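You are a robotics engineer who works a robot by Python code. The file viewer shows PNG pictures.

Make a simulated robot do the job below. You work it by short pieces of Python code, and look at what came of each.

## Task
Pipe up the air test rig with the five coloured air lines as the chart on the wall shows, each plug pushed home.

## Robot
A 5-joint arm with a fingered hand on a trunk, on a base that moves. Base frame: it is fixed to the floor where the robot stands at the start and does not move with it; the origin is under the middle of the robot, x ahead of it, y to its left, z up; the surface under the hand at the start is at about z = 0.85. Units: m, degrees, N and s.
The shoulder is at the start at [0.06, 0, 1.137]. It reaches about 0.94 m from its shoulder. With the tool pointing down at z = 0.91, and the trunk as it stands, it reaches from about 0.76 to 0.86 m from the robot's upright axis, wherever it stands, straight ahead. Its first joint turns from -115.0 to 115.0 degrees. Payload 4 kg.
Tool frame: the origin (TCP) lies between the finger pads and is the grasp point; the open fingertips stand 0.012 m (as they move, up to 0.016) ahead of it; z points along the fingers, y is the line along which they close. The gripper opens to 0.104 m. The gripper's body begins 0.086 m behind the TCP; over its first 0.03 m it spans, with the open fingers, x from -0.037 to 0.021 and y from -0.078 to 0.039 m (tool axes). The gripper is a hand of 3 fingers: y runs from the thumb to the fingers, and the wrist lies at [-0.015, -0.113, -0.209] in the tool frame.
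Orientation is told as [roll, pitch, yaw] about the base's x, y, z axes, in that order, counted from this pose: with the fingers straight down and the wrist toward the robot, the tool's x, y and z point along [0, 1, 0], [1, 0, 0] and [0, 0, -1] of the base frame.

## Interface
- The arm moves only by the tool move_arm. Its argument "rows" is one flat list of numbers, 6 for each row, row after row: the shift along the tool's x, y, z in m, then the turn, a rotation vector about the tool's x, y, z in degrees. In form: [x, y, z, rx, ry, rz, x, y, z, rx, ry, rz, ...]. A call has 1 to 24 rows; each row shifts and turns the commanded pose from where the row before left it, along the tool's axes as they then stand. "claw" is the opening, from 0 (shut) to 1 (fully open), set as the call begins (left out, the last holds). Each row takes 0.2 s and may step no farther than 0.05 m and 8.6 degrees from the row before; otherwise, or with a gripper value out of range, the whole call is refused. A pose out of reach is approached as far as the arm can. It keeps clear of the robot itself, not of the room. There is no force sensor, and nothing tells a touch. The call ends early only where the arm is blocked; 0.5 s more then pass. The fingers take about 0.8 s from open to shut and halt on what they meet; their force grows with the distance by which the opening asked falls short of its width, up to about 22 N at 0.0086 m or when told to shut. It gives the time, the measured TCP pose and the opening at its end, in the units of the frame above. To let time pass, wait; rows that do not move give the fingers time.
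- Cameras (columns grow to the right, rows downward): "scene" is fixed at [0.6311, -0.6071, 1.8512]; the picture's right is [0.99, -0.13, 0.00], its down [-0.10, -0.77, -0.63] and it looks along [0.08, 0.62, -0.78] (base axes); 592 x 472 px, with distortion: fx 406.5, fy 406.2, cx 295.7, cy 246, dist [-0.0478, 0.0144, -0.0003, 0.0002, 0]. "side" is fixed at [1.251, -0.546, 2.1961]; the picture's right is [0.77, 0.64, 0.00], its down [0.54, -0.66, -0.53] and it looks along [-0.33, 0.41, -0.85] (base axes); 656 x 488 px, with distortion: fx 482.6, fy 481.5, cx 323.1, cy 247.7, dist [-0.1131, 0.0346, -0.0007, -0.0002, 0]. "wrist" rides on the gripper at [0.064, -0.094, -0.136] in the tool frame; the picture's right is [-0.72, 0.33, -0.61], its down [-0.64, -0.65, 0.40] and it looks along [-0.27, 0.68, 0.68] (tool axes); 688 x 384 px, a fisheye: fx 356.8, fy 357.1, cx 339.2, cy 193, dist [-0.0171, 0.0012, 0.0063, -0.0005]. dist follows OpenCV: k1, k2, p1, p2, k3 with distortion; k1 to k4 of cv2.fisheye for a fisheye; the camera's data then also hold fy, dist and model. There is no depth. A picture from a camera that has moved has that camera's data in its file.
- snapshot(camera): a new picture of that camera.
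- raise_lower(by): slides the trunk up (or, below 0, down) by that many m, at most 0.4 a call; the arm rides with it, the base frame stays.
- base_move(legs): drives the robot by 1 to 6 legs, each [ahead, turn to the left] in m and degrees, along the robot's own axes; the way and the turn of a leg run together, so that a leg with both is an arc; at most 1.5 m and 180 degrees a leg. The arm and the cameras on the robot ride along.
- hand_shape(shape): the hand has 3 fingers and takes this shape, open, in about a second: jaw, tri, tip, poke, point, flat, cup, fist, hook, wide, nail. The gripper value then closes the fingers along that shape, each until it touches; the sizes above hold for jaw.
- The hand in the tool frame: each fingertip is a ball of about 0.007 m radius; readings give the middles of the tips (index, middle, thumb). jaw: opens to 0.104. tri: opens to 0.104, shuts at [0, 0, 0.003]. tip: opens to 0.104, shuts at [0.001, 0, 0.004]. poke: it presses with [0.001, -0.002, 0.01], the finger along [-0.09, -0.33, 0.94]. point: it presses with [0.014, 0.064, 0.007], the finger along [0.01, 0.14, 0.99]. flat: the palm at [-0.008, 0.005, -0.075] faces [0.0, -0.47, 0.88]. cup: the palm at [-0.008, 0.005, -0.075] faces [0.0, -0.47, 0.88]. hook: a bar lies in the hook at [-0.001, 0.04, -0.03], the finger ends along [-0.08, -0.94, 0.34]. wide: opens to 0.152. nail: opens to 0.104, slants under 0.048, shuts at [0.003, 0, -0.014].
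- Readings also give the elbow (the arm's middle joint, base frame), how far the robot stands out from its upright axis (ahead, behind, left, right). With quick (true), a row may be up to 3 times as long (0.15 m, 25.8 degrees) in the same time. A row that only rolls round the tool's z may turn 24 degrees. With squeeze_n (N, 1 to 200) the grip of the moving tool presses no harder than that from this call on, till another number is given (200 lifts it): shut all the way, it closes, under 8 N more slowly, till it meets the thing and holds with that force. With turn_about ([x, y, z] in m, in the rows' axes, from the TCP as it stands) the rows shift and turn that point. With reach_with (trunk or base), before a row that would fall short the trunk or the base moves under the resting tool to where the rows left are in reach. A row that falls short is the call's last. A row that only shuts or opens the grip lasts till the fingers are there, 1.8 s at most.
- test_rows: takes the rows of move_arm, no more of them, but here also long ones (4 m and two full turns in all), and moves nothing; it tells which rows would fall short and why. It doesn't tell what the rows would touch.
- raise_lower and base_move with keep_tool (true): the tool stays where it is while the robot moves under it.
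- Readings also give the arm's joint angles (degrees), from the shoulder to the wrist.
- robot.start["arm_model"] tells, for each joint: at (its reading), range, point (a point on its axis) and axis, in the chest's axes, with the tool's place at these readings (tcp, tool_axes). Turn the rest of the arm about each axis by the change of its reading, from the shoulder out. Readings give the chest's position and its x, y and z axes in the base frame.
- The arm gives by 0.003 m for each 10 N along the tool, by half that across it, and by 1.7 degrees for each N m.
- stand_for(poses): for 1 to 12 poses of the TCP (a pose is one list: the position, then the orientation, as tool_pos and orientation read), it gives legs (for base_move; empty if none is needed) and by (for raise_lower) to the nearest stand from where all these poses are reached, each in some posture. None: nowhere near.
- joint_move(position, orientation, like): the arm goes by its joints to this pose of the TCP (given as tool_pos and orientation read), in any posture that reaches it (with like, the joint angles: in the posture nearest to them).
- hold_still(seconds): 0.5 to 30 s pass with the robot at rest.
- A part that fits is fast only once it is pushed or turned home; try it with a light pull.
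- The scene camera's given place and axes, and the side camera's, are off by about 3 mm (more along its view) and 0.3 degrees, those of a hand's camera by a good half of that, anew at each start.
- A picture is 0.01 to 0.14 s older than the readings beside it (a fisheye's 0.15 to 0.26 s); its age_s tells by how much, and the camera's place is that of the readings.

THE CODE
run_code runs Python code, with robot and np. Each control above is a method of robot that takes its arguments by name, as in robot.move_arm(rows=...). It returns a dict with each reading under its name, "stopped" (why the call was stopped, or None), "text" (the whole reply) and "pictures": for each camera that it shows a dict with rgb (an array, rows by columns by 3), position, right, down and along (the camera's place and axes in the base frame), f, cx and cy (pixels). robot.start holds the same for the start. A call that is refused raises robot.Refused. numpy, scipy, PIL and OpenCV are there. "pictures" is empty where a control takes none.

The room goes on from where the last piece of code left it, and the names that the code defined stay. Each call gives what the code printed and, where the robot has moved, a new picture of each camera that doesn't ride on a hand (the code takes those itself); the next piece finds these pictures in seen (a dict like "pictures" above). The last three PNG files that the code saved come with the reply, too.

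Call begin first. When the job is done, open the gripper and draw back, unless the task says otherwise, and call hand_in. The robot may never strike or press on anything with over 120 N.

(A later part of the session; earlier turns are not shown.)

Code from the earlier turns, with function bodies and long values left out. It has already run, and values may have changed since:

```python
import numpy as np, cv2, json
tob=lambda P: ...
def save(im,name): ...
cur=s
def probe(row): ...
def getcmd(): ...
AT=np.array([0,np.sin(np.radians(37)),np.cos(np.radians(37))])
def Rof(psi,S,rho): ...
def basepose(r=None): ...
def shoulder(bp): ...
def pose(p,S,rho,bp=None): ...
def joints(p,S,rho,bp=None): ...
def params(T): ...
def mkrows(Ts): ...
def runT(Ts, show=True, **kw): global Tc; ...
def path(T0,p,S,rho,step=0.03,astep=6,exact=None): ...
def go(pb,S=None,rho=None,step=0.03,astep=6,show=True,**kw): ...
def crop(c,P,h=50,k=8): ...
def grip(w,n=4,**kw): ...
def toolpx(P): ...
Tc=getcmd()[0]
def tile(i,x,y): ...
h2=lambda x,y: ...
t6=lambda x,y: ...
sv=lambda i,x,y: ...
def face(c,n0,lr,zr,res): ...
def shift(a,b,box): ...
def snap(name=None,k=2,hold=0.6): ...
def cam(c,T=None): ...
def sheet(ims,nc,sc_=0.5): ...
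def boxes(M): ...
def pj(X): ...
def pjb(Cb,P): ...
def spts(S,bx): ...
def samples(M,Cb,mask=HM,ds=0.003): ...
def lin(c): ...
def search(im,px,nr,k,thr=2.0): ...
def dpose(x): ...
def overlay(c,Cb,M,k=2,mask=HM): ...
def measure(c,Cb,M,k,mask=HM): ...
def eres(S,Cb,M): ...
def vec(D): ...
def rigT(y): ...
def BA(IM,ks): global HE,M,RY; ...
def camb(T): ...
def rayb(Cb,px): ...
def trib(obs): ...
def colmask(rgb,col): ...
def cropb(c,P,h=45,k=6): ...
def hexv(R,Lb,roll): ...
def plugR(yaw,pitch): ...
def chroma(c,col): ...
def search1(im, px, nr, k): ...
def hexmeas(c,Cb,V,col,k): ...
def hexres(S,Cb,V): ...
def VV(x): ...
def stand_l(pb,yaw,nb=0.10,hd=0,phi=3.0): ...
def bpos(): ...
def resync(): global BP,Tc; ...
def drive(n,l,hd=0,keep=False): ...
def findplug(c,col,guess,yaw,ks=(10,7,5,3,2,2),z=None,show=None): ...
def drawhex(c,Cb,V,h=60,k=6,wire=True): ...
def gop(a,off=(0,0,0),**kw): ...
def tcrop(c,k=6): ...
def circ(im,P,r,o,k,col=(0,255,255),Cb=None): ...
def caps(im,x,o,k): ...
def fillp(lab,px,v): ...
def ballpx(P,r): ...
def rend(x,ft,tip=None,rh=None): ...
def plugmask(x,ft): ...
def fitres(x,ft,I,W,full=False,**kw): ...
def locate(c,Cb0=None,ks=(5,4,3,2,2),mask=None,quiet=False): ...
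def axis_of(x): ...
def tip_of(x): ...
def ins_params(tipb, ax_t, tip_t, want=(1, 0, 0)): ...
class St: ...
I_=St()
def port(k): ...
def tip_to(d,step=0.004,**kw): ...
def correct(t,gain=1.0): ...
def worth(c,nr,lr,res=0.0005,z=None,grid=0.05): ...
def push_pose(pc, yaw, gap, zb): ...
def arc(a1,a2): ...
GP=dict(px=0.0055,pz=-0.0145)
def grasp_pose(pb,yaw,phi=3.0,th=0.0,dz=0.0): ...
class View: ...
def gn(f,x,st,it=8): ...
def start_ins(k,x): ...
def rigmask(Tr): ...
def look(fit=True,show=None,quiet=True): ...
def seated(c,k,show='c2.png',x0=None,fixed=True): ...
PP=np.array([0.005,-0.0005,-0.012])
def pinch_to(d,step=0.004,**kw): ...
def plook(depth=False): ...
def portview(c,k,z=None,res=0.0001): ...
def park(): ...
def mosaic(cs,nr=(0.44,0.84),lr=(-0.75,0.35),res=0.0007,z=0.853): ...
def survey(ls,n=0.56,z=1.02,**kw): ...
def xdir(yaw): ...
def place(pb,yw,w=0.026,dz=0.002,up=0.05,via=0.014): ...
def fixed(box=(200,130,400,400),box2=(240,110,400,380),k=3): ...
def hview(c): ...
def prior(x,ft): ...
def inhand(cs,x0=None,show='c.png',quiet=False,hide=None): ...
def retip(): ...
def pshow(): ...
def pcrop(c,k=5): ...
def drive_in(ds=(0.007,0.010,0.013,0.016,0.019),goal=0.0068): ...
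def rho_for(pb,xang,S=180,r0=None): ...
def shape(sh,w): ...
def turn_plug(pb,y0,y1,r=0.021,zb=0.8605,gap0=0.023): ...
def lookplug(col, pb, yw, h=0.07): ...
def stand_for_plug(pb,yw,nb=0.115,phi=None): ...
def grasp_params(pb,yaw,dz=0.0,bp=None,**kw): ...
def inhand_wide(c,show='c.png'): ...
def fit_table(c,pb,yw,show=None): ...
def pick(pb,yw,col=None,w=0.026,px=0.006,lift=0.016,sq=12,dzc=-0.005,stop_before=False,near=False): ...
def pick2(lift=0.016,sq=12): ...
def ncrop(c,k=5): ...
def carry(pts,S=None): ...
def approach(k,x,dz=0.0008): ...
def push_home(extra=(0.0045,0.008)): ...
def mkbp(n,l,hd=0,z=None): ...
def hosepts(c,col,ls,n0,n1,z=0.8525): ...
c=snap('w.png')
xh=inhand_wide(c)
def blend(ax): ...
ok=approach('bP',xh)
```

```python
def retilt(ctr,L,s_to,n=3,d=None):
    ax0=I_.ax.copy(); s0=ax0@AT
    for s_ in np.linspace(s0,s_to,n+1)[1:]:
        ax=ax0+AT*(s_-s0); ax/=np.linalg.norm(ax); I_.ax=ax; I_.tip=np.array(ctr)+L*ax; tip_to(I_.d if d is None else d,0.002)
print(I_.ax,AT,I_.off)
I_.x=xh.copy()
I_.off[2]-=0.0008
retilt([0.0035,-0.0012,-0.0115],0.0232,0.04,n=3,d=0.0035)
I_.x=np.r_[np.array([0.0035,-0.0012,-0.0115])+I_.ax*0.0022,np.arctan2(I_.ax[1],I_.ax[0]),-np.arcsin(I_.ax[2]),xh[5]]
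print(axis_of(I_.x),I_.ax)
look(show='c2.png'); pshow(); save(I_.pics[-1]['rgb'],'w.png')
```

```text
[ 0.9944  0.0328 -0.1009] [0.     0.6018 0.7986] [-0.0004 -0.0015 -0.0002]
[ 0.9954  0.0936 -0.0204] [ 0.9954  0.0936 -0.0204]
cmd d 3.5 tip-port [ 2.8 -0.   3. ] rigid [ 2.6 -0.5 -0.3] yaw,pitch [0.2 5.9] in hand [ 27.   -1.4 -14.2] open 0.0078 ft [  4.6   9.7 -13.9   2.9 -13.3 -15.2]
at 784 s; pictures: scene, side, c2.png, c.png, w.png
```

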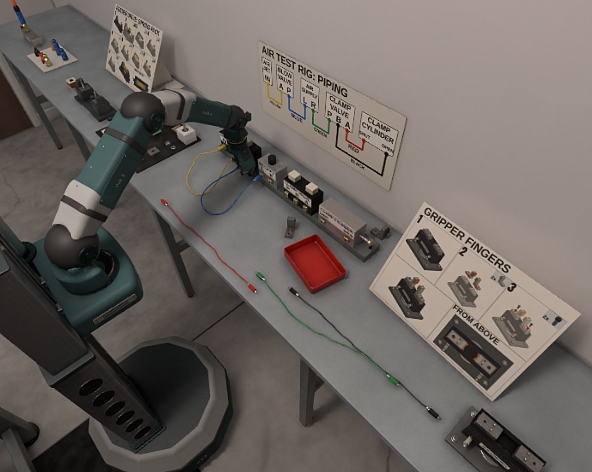

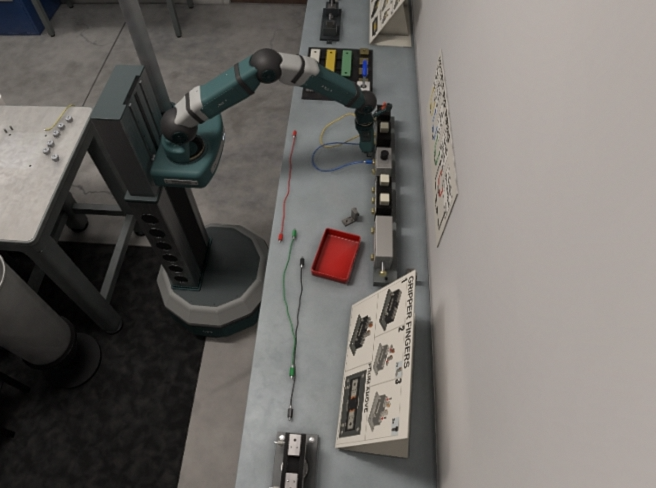

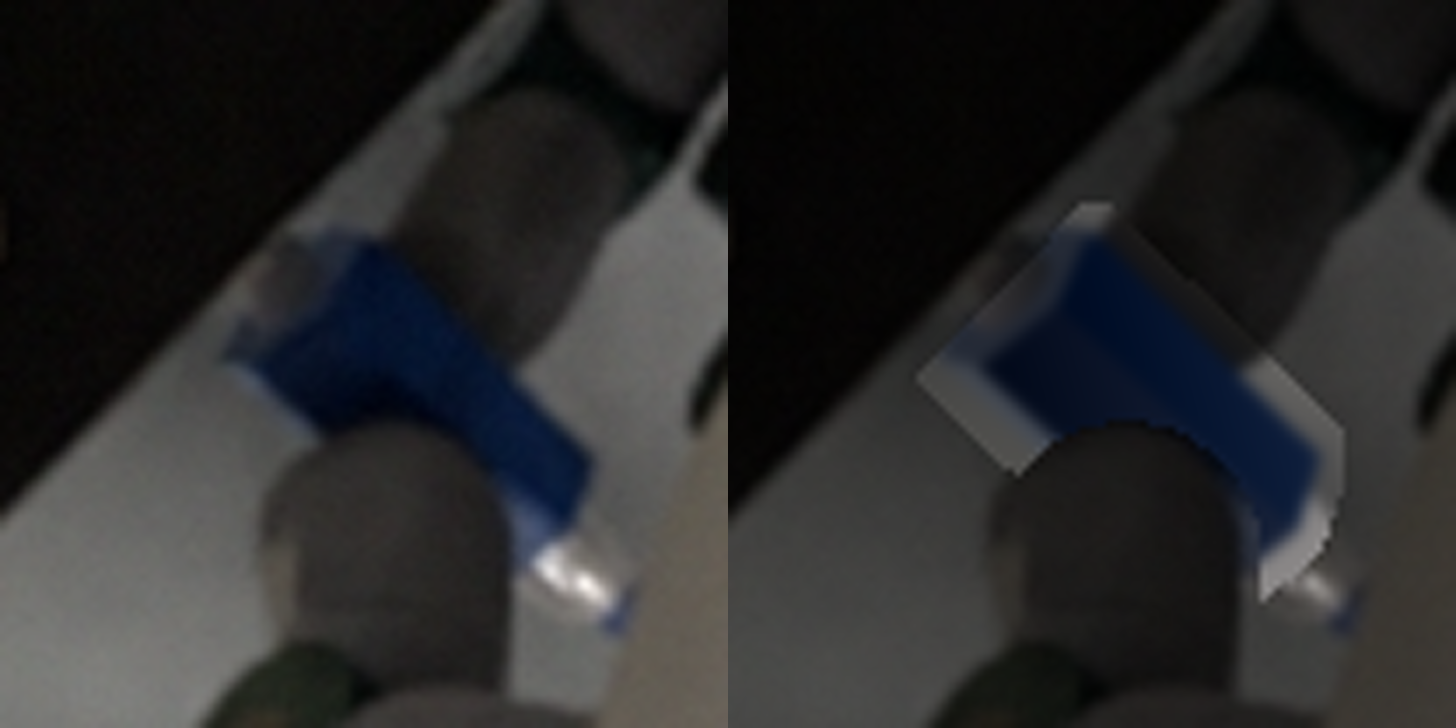

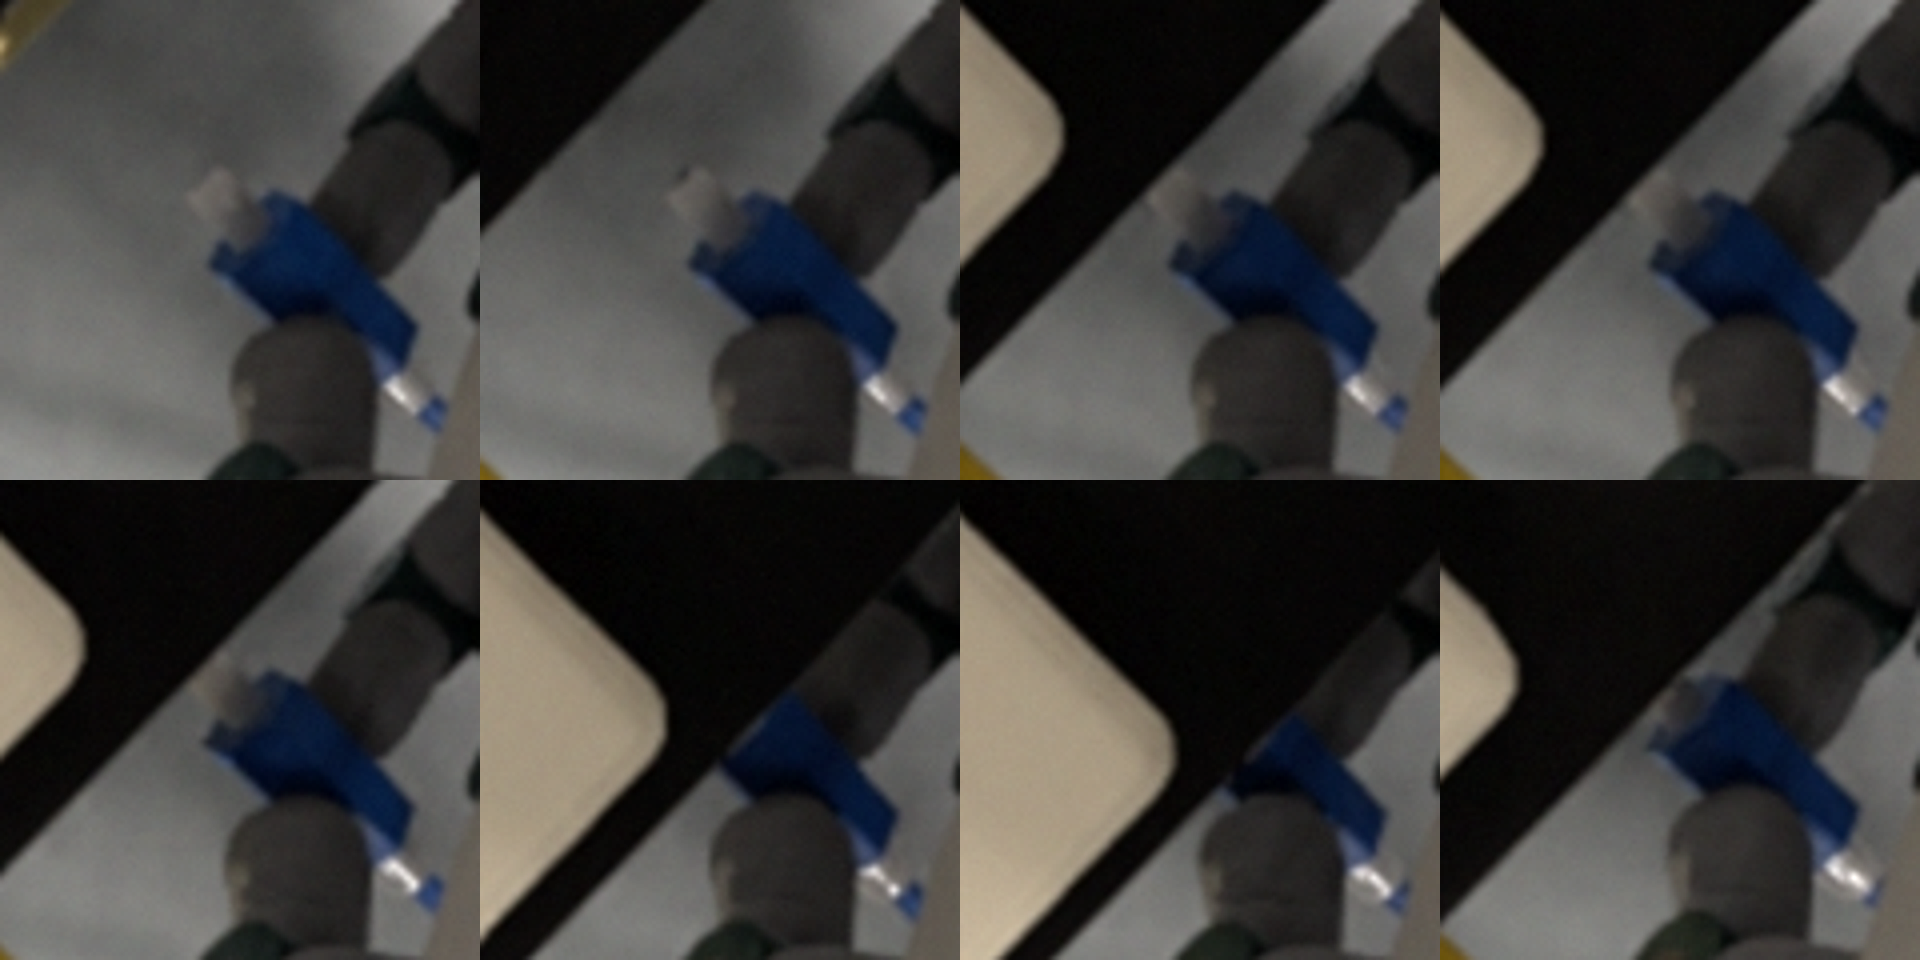

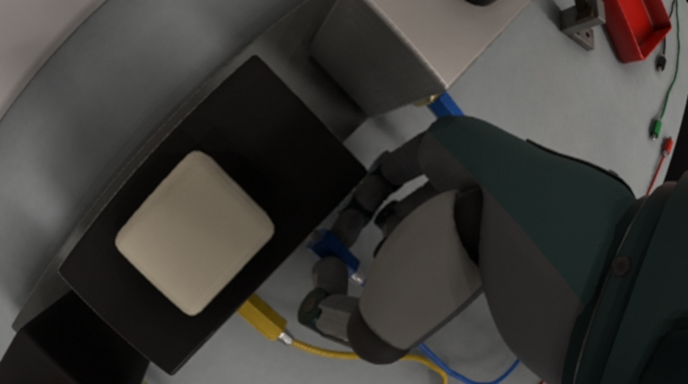

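```python
retilt([0.0040,-0.0012,-0.0115],0.0232,0.11,n=2,d=0.0038)
look(show='c2.png'); pshow(); save(I_.pics[-1]['rgb'],'w.png'); print(params(Tc)[1:])
```

```text
cmd d 3.8 tip-port [2.8 0.1 2.1] rigid [ 3.3 -0.7 -0. ] yaw,pitch [0.8 3.7] in hand [ 26.7  -0.1 -11.8] open 0.0072 ft [  4.6   9.7 -13.9   2.9 -13.3 -15.2]
(np.float64(173.50660192851768), np.float64(99.711263955917))
at 786 s; pictures: scene, side, c2.png, c.png, w.png
```

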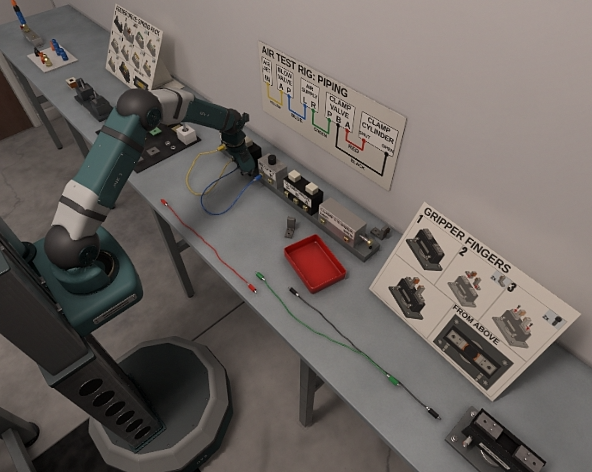

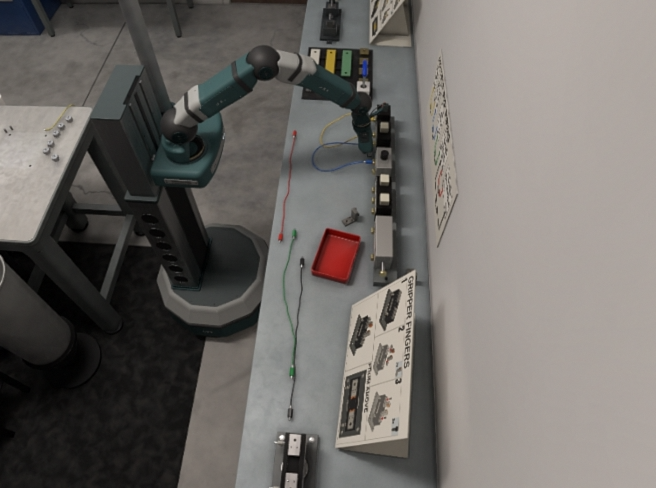

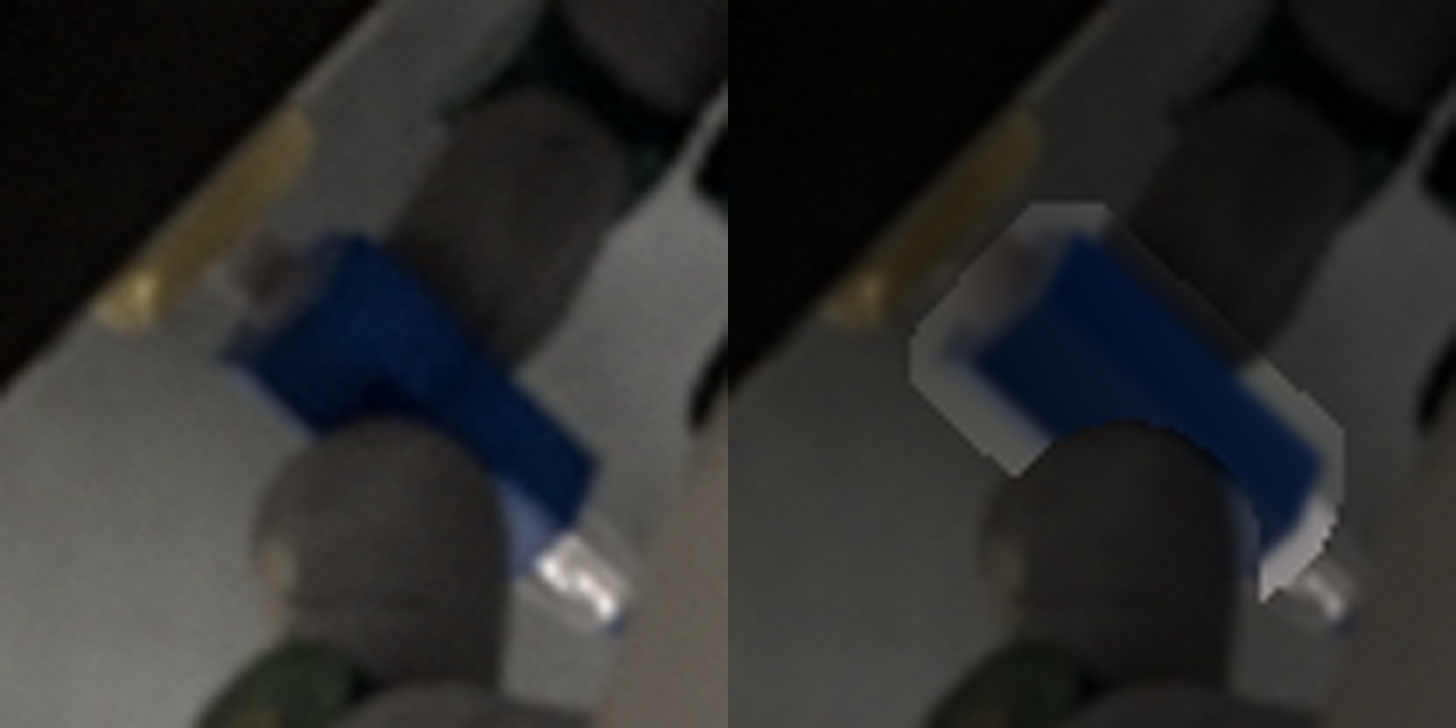

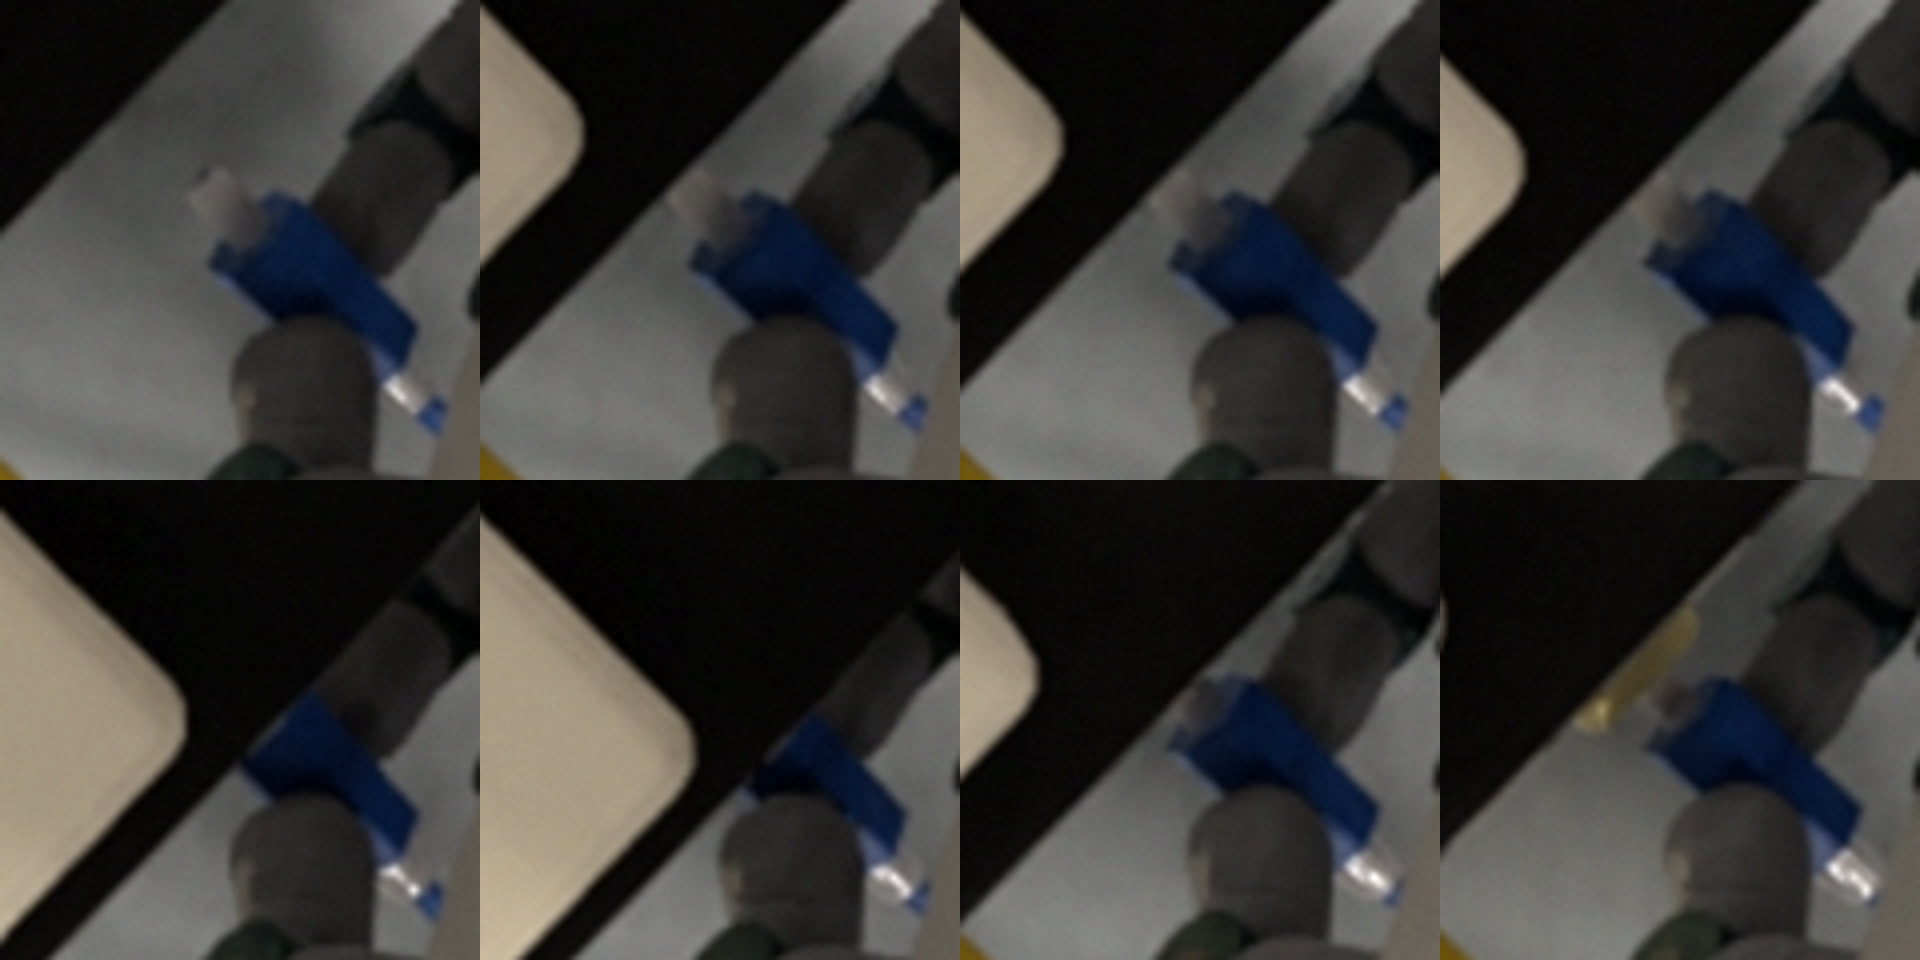

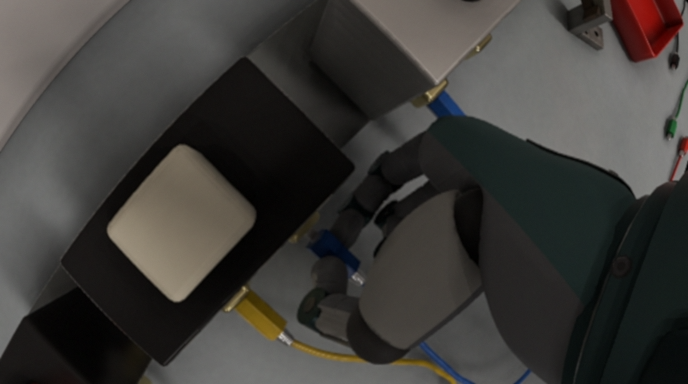

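```python
t=drive_in((0.008,0.0115,0.0145,0.017),goal=0.006); pshow()
```

```text
cmd d 8.0 tip-port [2.8 0.2 1.9] rigid [ 4.9 -0.3 -0. ] yaw,pitch [1.3 5.3] in hand [ 25.1   0.  -11.9] open 0.0073 ft [  2.8   9.7 -13.8   2.6 -12.  -15.1]
cmd d 11.5 tip-port [3.  0.3 1. ] rigid [ 6.6 -0.6 -0.2] yaw,pitch [2.6 4.6] in hand [ 23.6   0.  -11.2] open 0.0073 ft [  2.8   9.7 -13.8   2.6 -12.  -15.1]
cmd d 14.5 tip-port [3.6 0.1 2.3] rigid [ 8.7 -0.9  0. ] yaw,pitch [3.9 6.8] in hand [ 22.2  -0.8 -12. ] open 0.0072 ft [  2.8   9.7 -13.8   0.5 -11.7 -15.1]
cmd d 17.0 tip-port [ 0.7 -0.2  6.4] rigid [11.2 -1.4  0.7] yaw,pitch [ 5.  20.9] in hand [ 17.3  -3.7 -14.8] open 0.0069 ft [  2.8   9.7 -13.8   1.3 -12.7 -14.2]
at 791 s; pictures: scene, side, c.png
```

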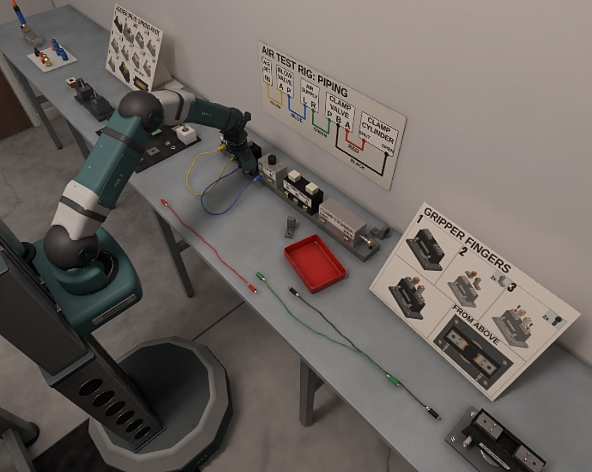

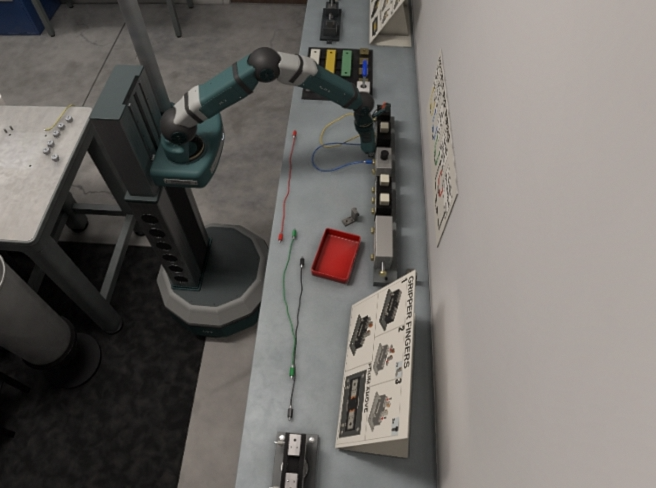

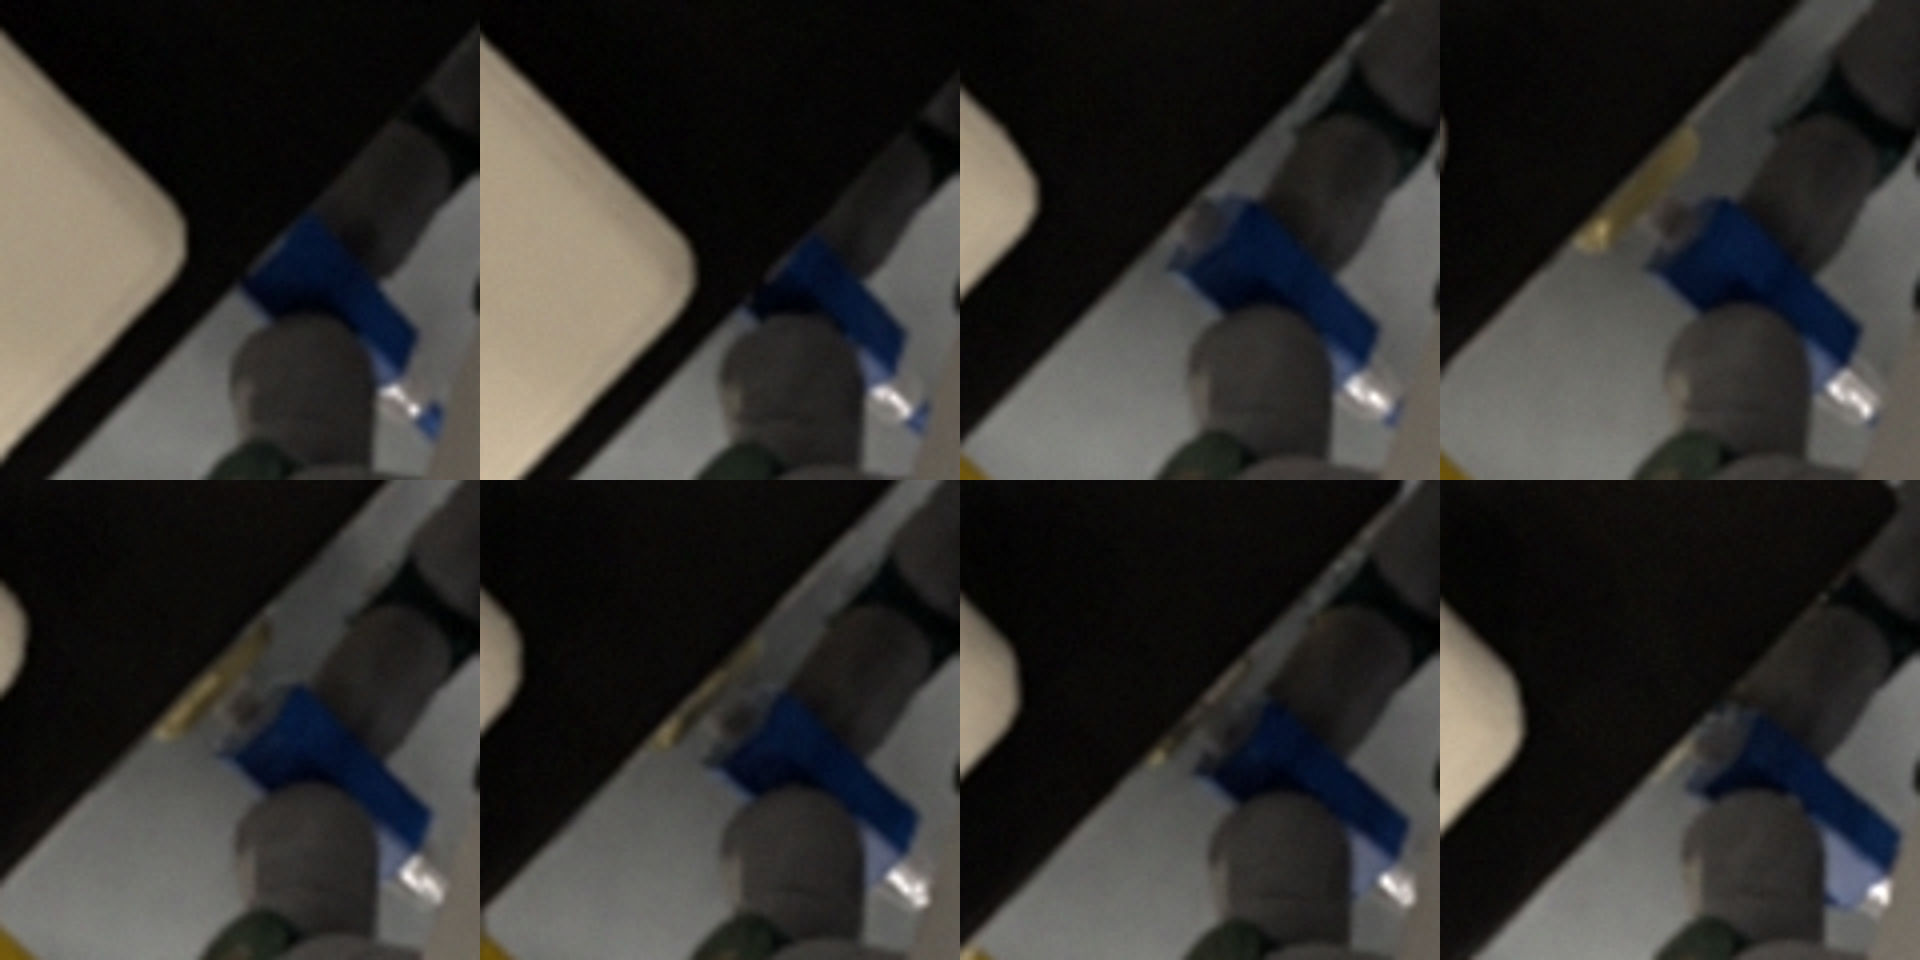

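```python
tip_to(0.010,0.003); look(); tip_to(-0.002,0.004); look(); tip_to(-0.022,0.005)
c=snap('w.png'); xh=inhand_wide(c,'c2.png'); print(c['ft'],cur['opening']); pshow()
```

```text
cmd d 10.0 tip-port [1.1 0.8 7.3] rigid [ 8.8 -0.8  1. ] yaw,pitch [ 3.6 20.8] in hand [ 20.1  -4.1 -14.9] open 0.007 ft [  3.5   8.6 -14.1   3.7 -12.5 -15.2]
cmd d -2.0 tip-port [-8.6  1.2  6.7] rigid [-2.  -0.1  0. ] yaw,pitch [ 1.8 19. ] in hand [ 21.2  -4.  -15.3] open 0.0069 ft [  2.8   8.9 -14.2   4.6 -14.1 -13.4]
[np.float64(1.83), np.float64(1.91), np.float64(1.89), np.float64(1.81), np.float64(2.1), np.float64(1.68)]
in hand c [  1.3  -1.1 -11.3] ang [-6.7  9.2 49.8] tip [ 21.1  -3.5 -14.5] cost [1.76] prior [-0.9  0.2 -0.8  1.1]
[[ 0.0031  0.0096 -0.0142]
 [-0.0087 -0.002  -0.0592]
 [ 0.0031 -0.0123 -0.0154]] 0.0074
at 797 s; pictures: scene, side, w.png, c2.png, c.png
```

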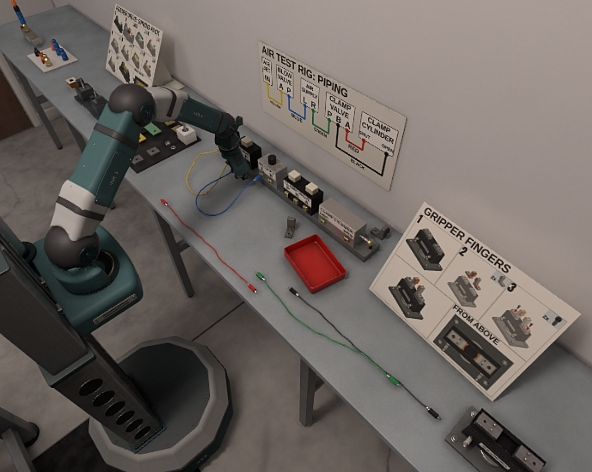

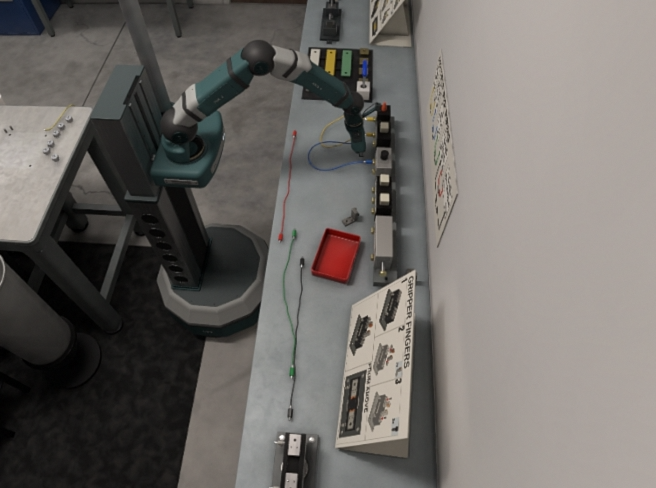

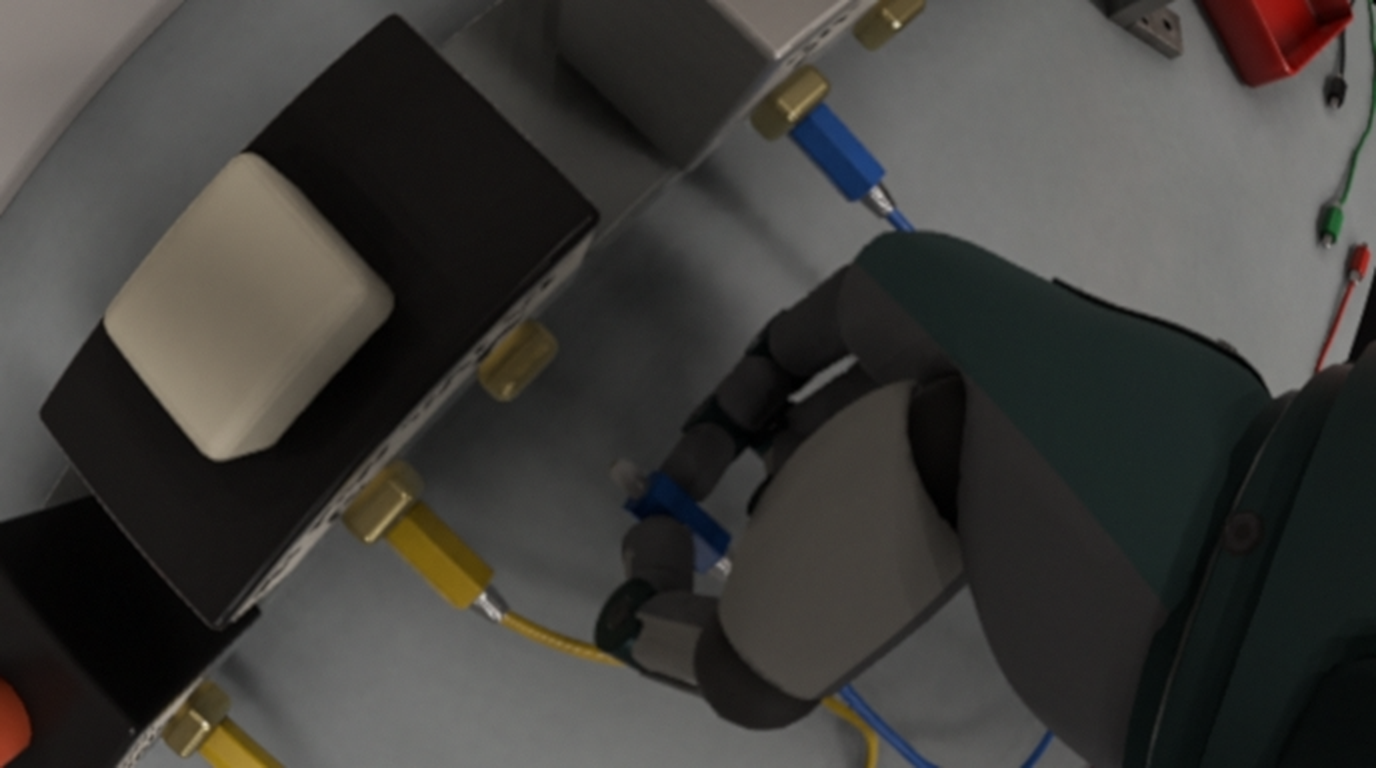

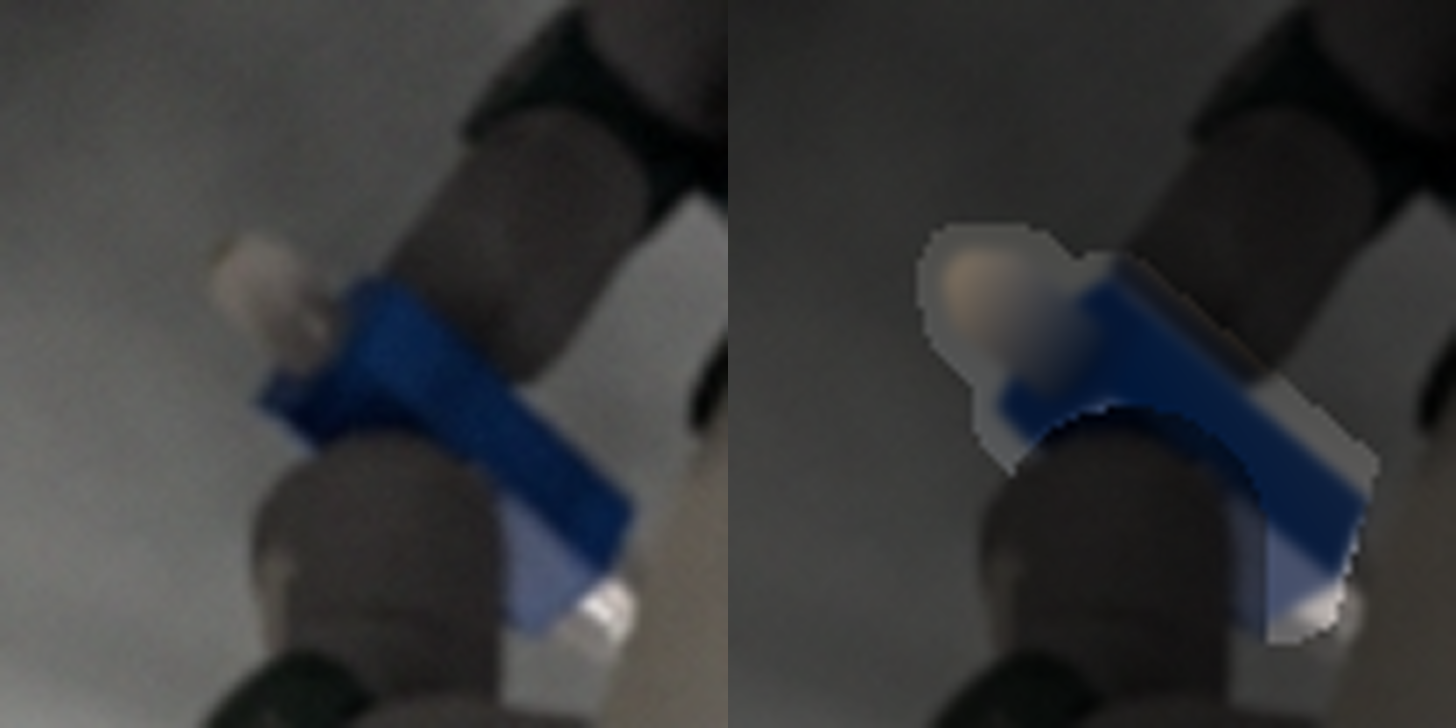

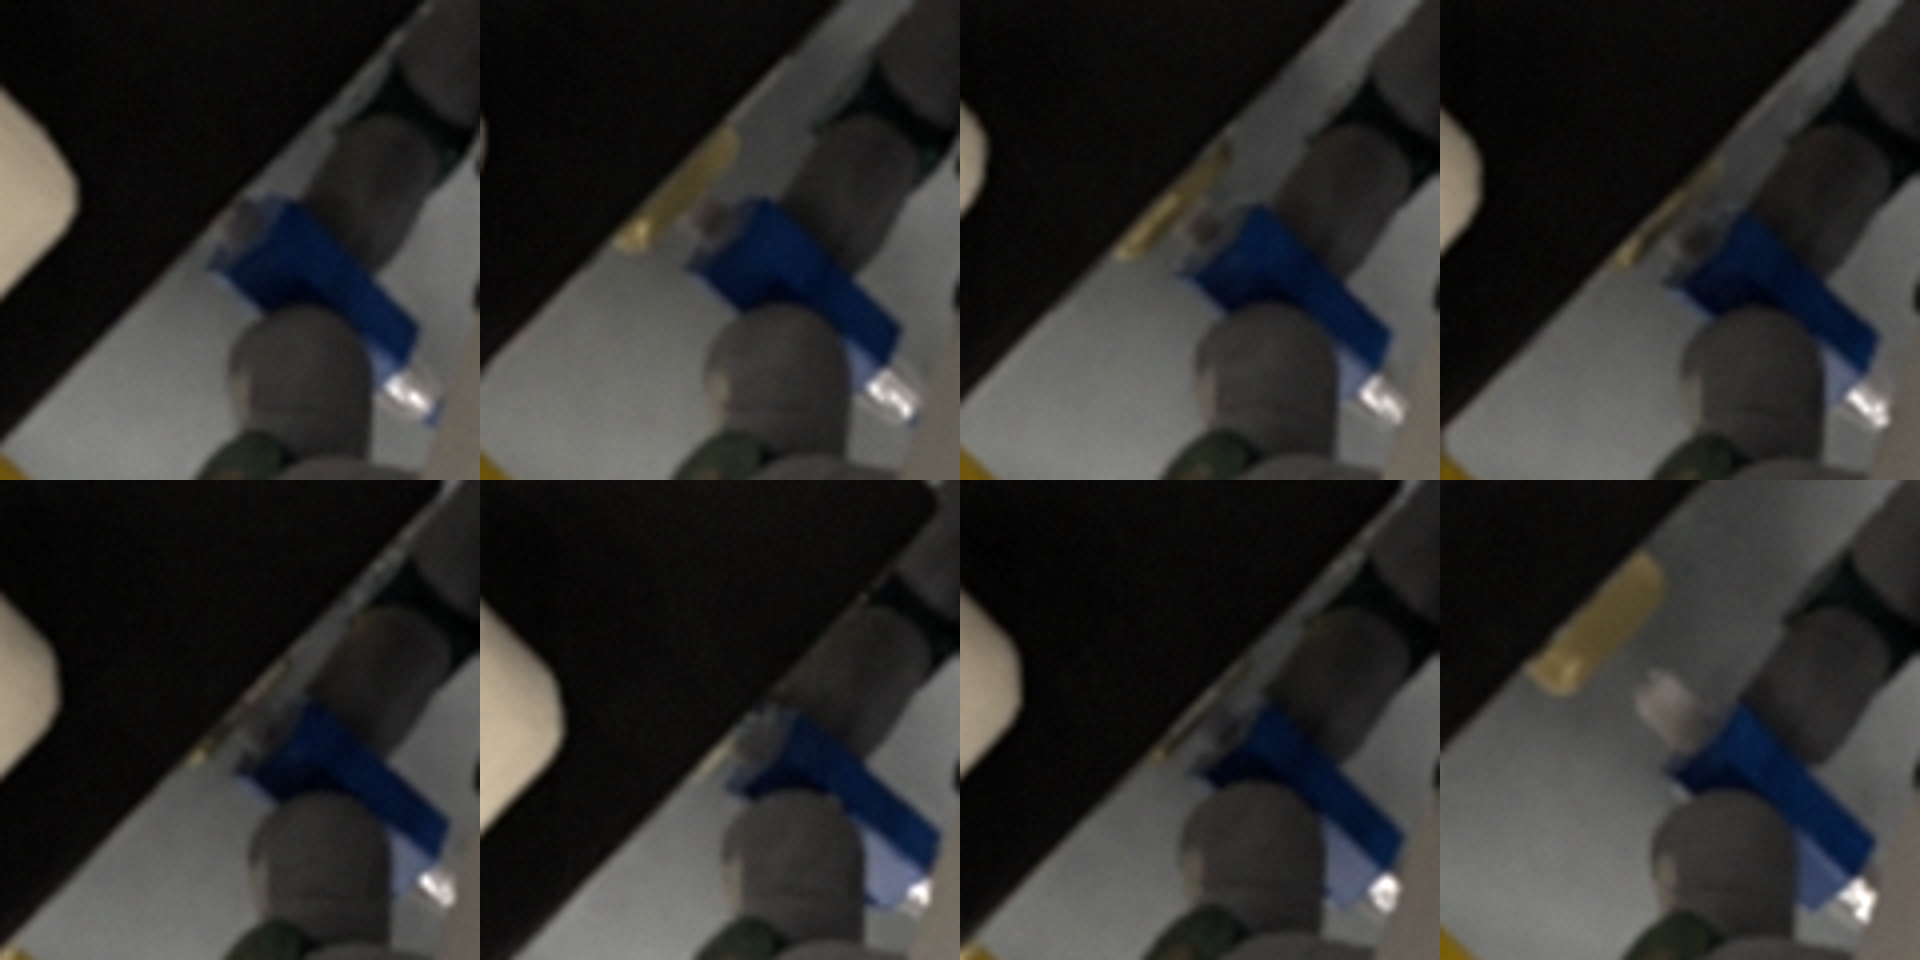

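```python
grip(0.0,n=2,squeeze_n=12)
for yy in (-90,-95,-100):
    GP['px']=0.0013; a,phi=grasp_params(np.array([0.59,-0.235]),yy); print(yy,phi,a[1:],joints(*a)[0].round(0))
carry([([0.715,0.089,0.91],3,176),([0.69,0.085,0.965],5,180),([0.66,0.0,1.0],-8,180),([0.62,-0.13,0.98],-45,185),([0.595,-0.225,0.91],-90,210)])
c=snap('w.png'); xh=inhand_wide(c,'c2.png')
```

```text
open 0.0074 [[0.0031, 0.0096, -0.0142], [-0.0087, -0.002, -0.0592], [0.0029, -0.0139, -0.0133]]
-90 -14.031532369343614 (np.float64(219.21253701600395), np.float64(157.44860480884094)) [ 17.  55.  85.  79. 157.]
-95 -9.493878922962699 (np.float64(218.02920986274657), np.float64(164.47041398781138)) [ 17.  55.  86.  77. 164.]
hand yaw off by 1.0
-100 -6.058523111366338 (np.float64(217.42261548684712), np.float64(169.99807714792195)) [ 16.  55.  86.  76. 170.]
[np.float64(2.11), np.float64(2.15), np.float64(2.18), np.float64(2.13), np.float64(2.12), np.float64(2.11)]
in hand c [ 1.2 -1.2 -9.7] ang [-1.8  2.5  2.1] tip [ 21.4  -1.9 -10.6] cost [2.18] prior [ 1.6  0.4 -0.2  0.5]
at 809 s; pictures: scene, side, w.png, c2.png
```

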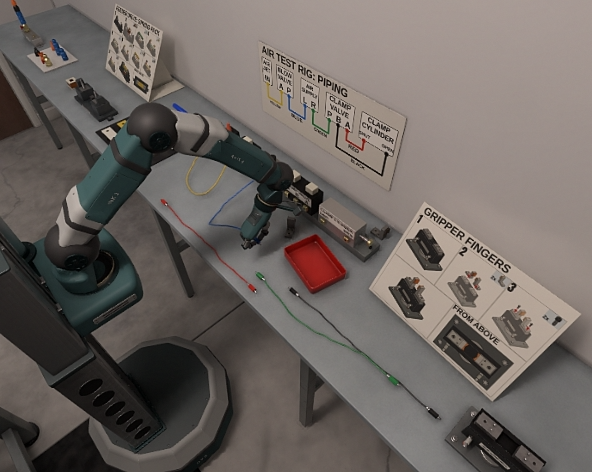

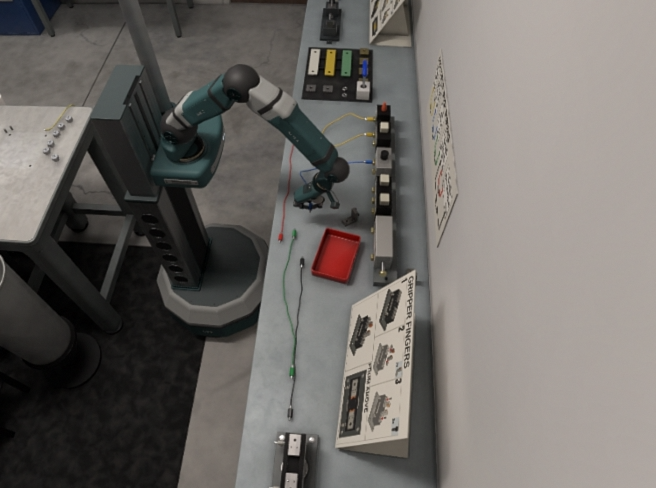

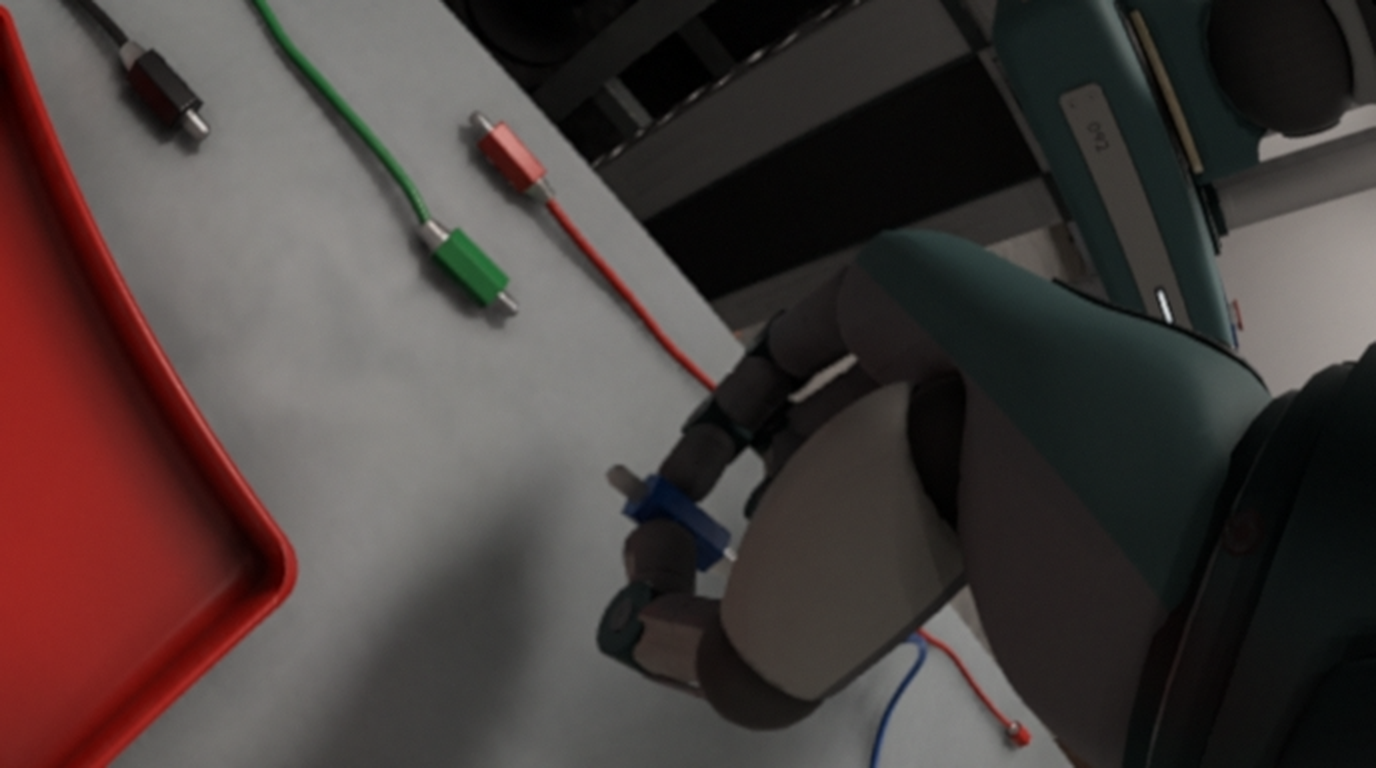

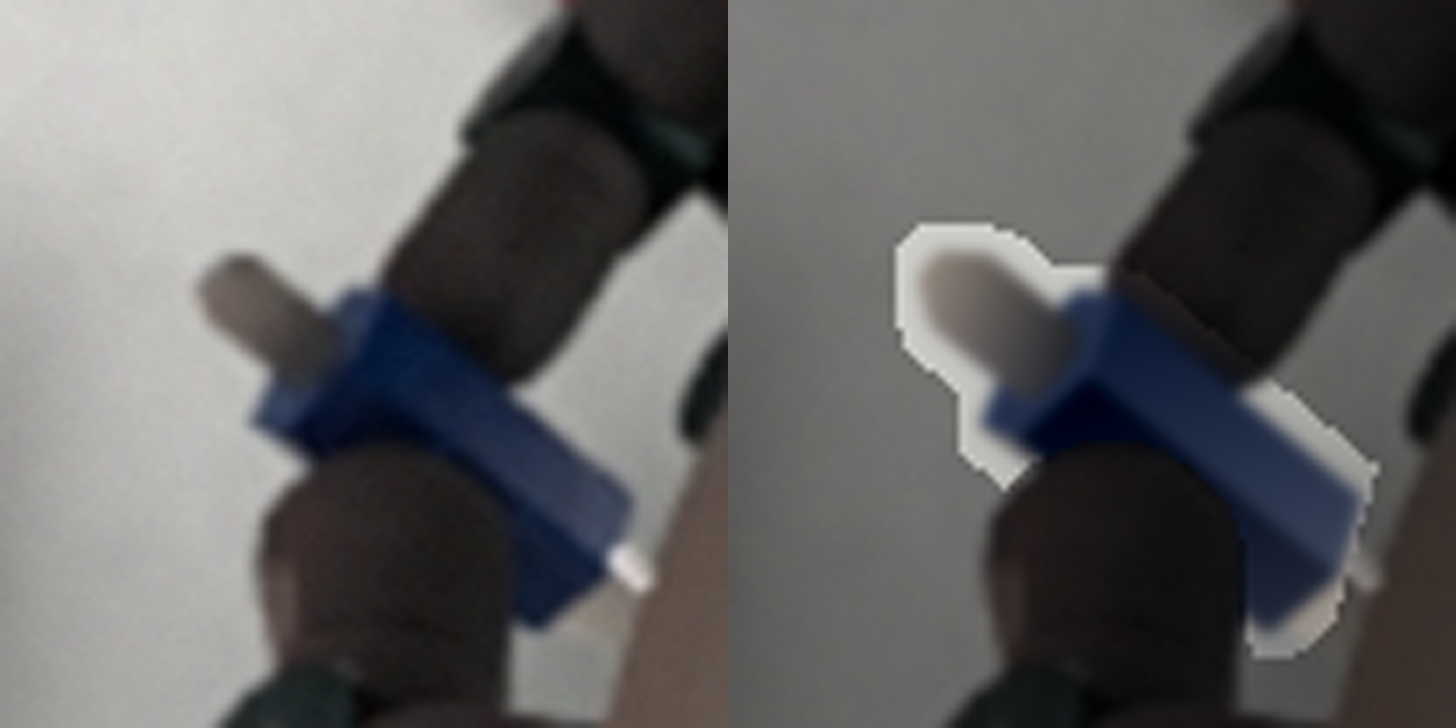

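```python
GP['px']=0.0013; pb=np.array([0.588,-0.238]); yw=-98
a,phi=grasp_params(pb,yw); print(phi)
gop(a,[0,0,0.014],step=0.012,astep=3,show=False); c=snap(); off=tob(Tc[:3,3]-c['Tm'][:3,3]); print(off)
gop(a,[0,0,-0.001],step=0.004,show=False); c0=snap(); grip(0.024,squeeze_n=200); c1=snap(hold=1.5)
save(sheet([ncrop(c0),ncrop(c1)],2,1.0),'c.png')
print(fit_table(c1,pb,yw,'c2.png'))
```

```text
-7.291469380634982
[-0.0011 -0.002  -0.0004]
open 0.0249 [[0.0019, 0.0189, -0.0141], [-0.0086, -0.0046, -0.0478], [0.0024, -0.0197, -0.0154]]
(array([ 0.5817, -0.2379]), np.float64(-78.73462951963688), array([ 0.0041,  0.0076, -0.0115]))
at 816 s; pictures: scene, side, c.png, c2.png
```

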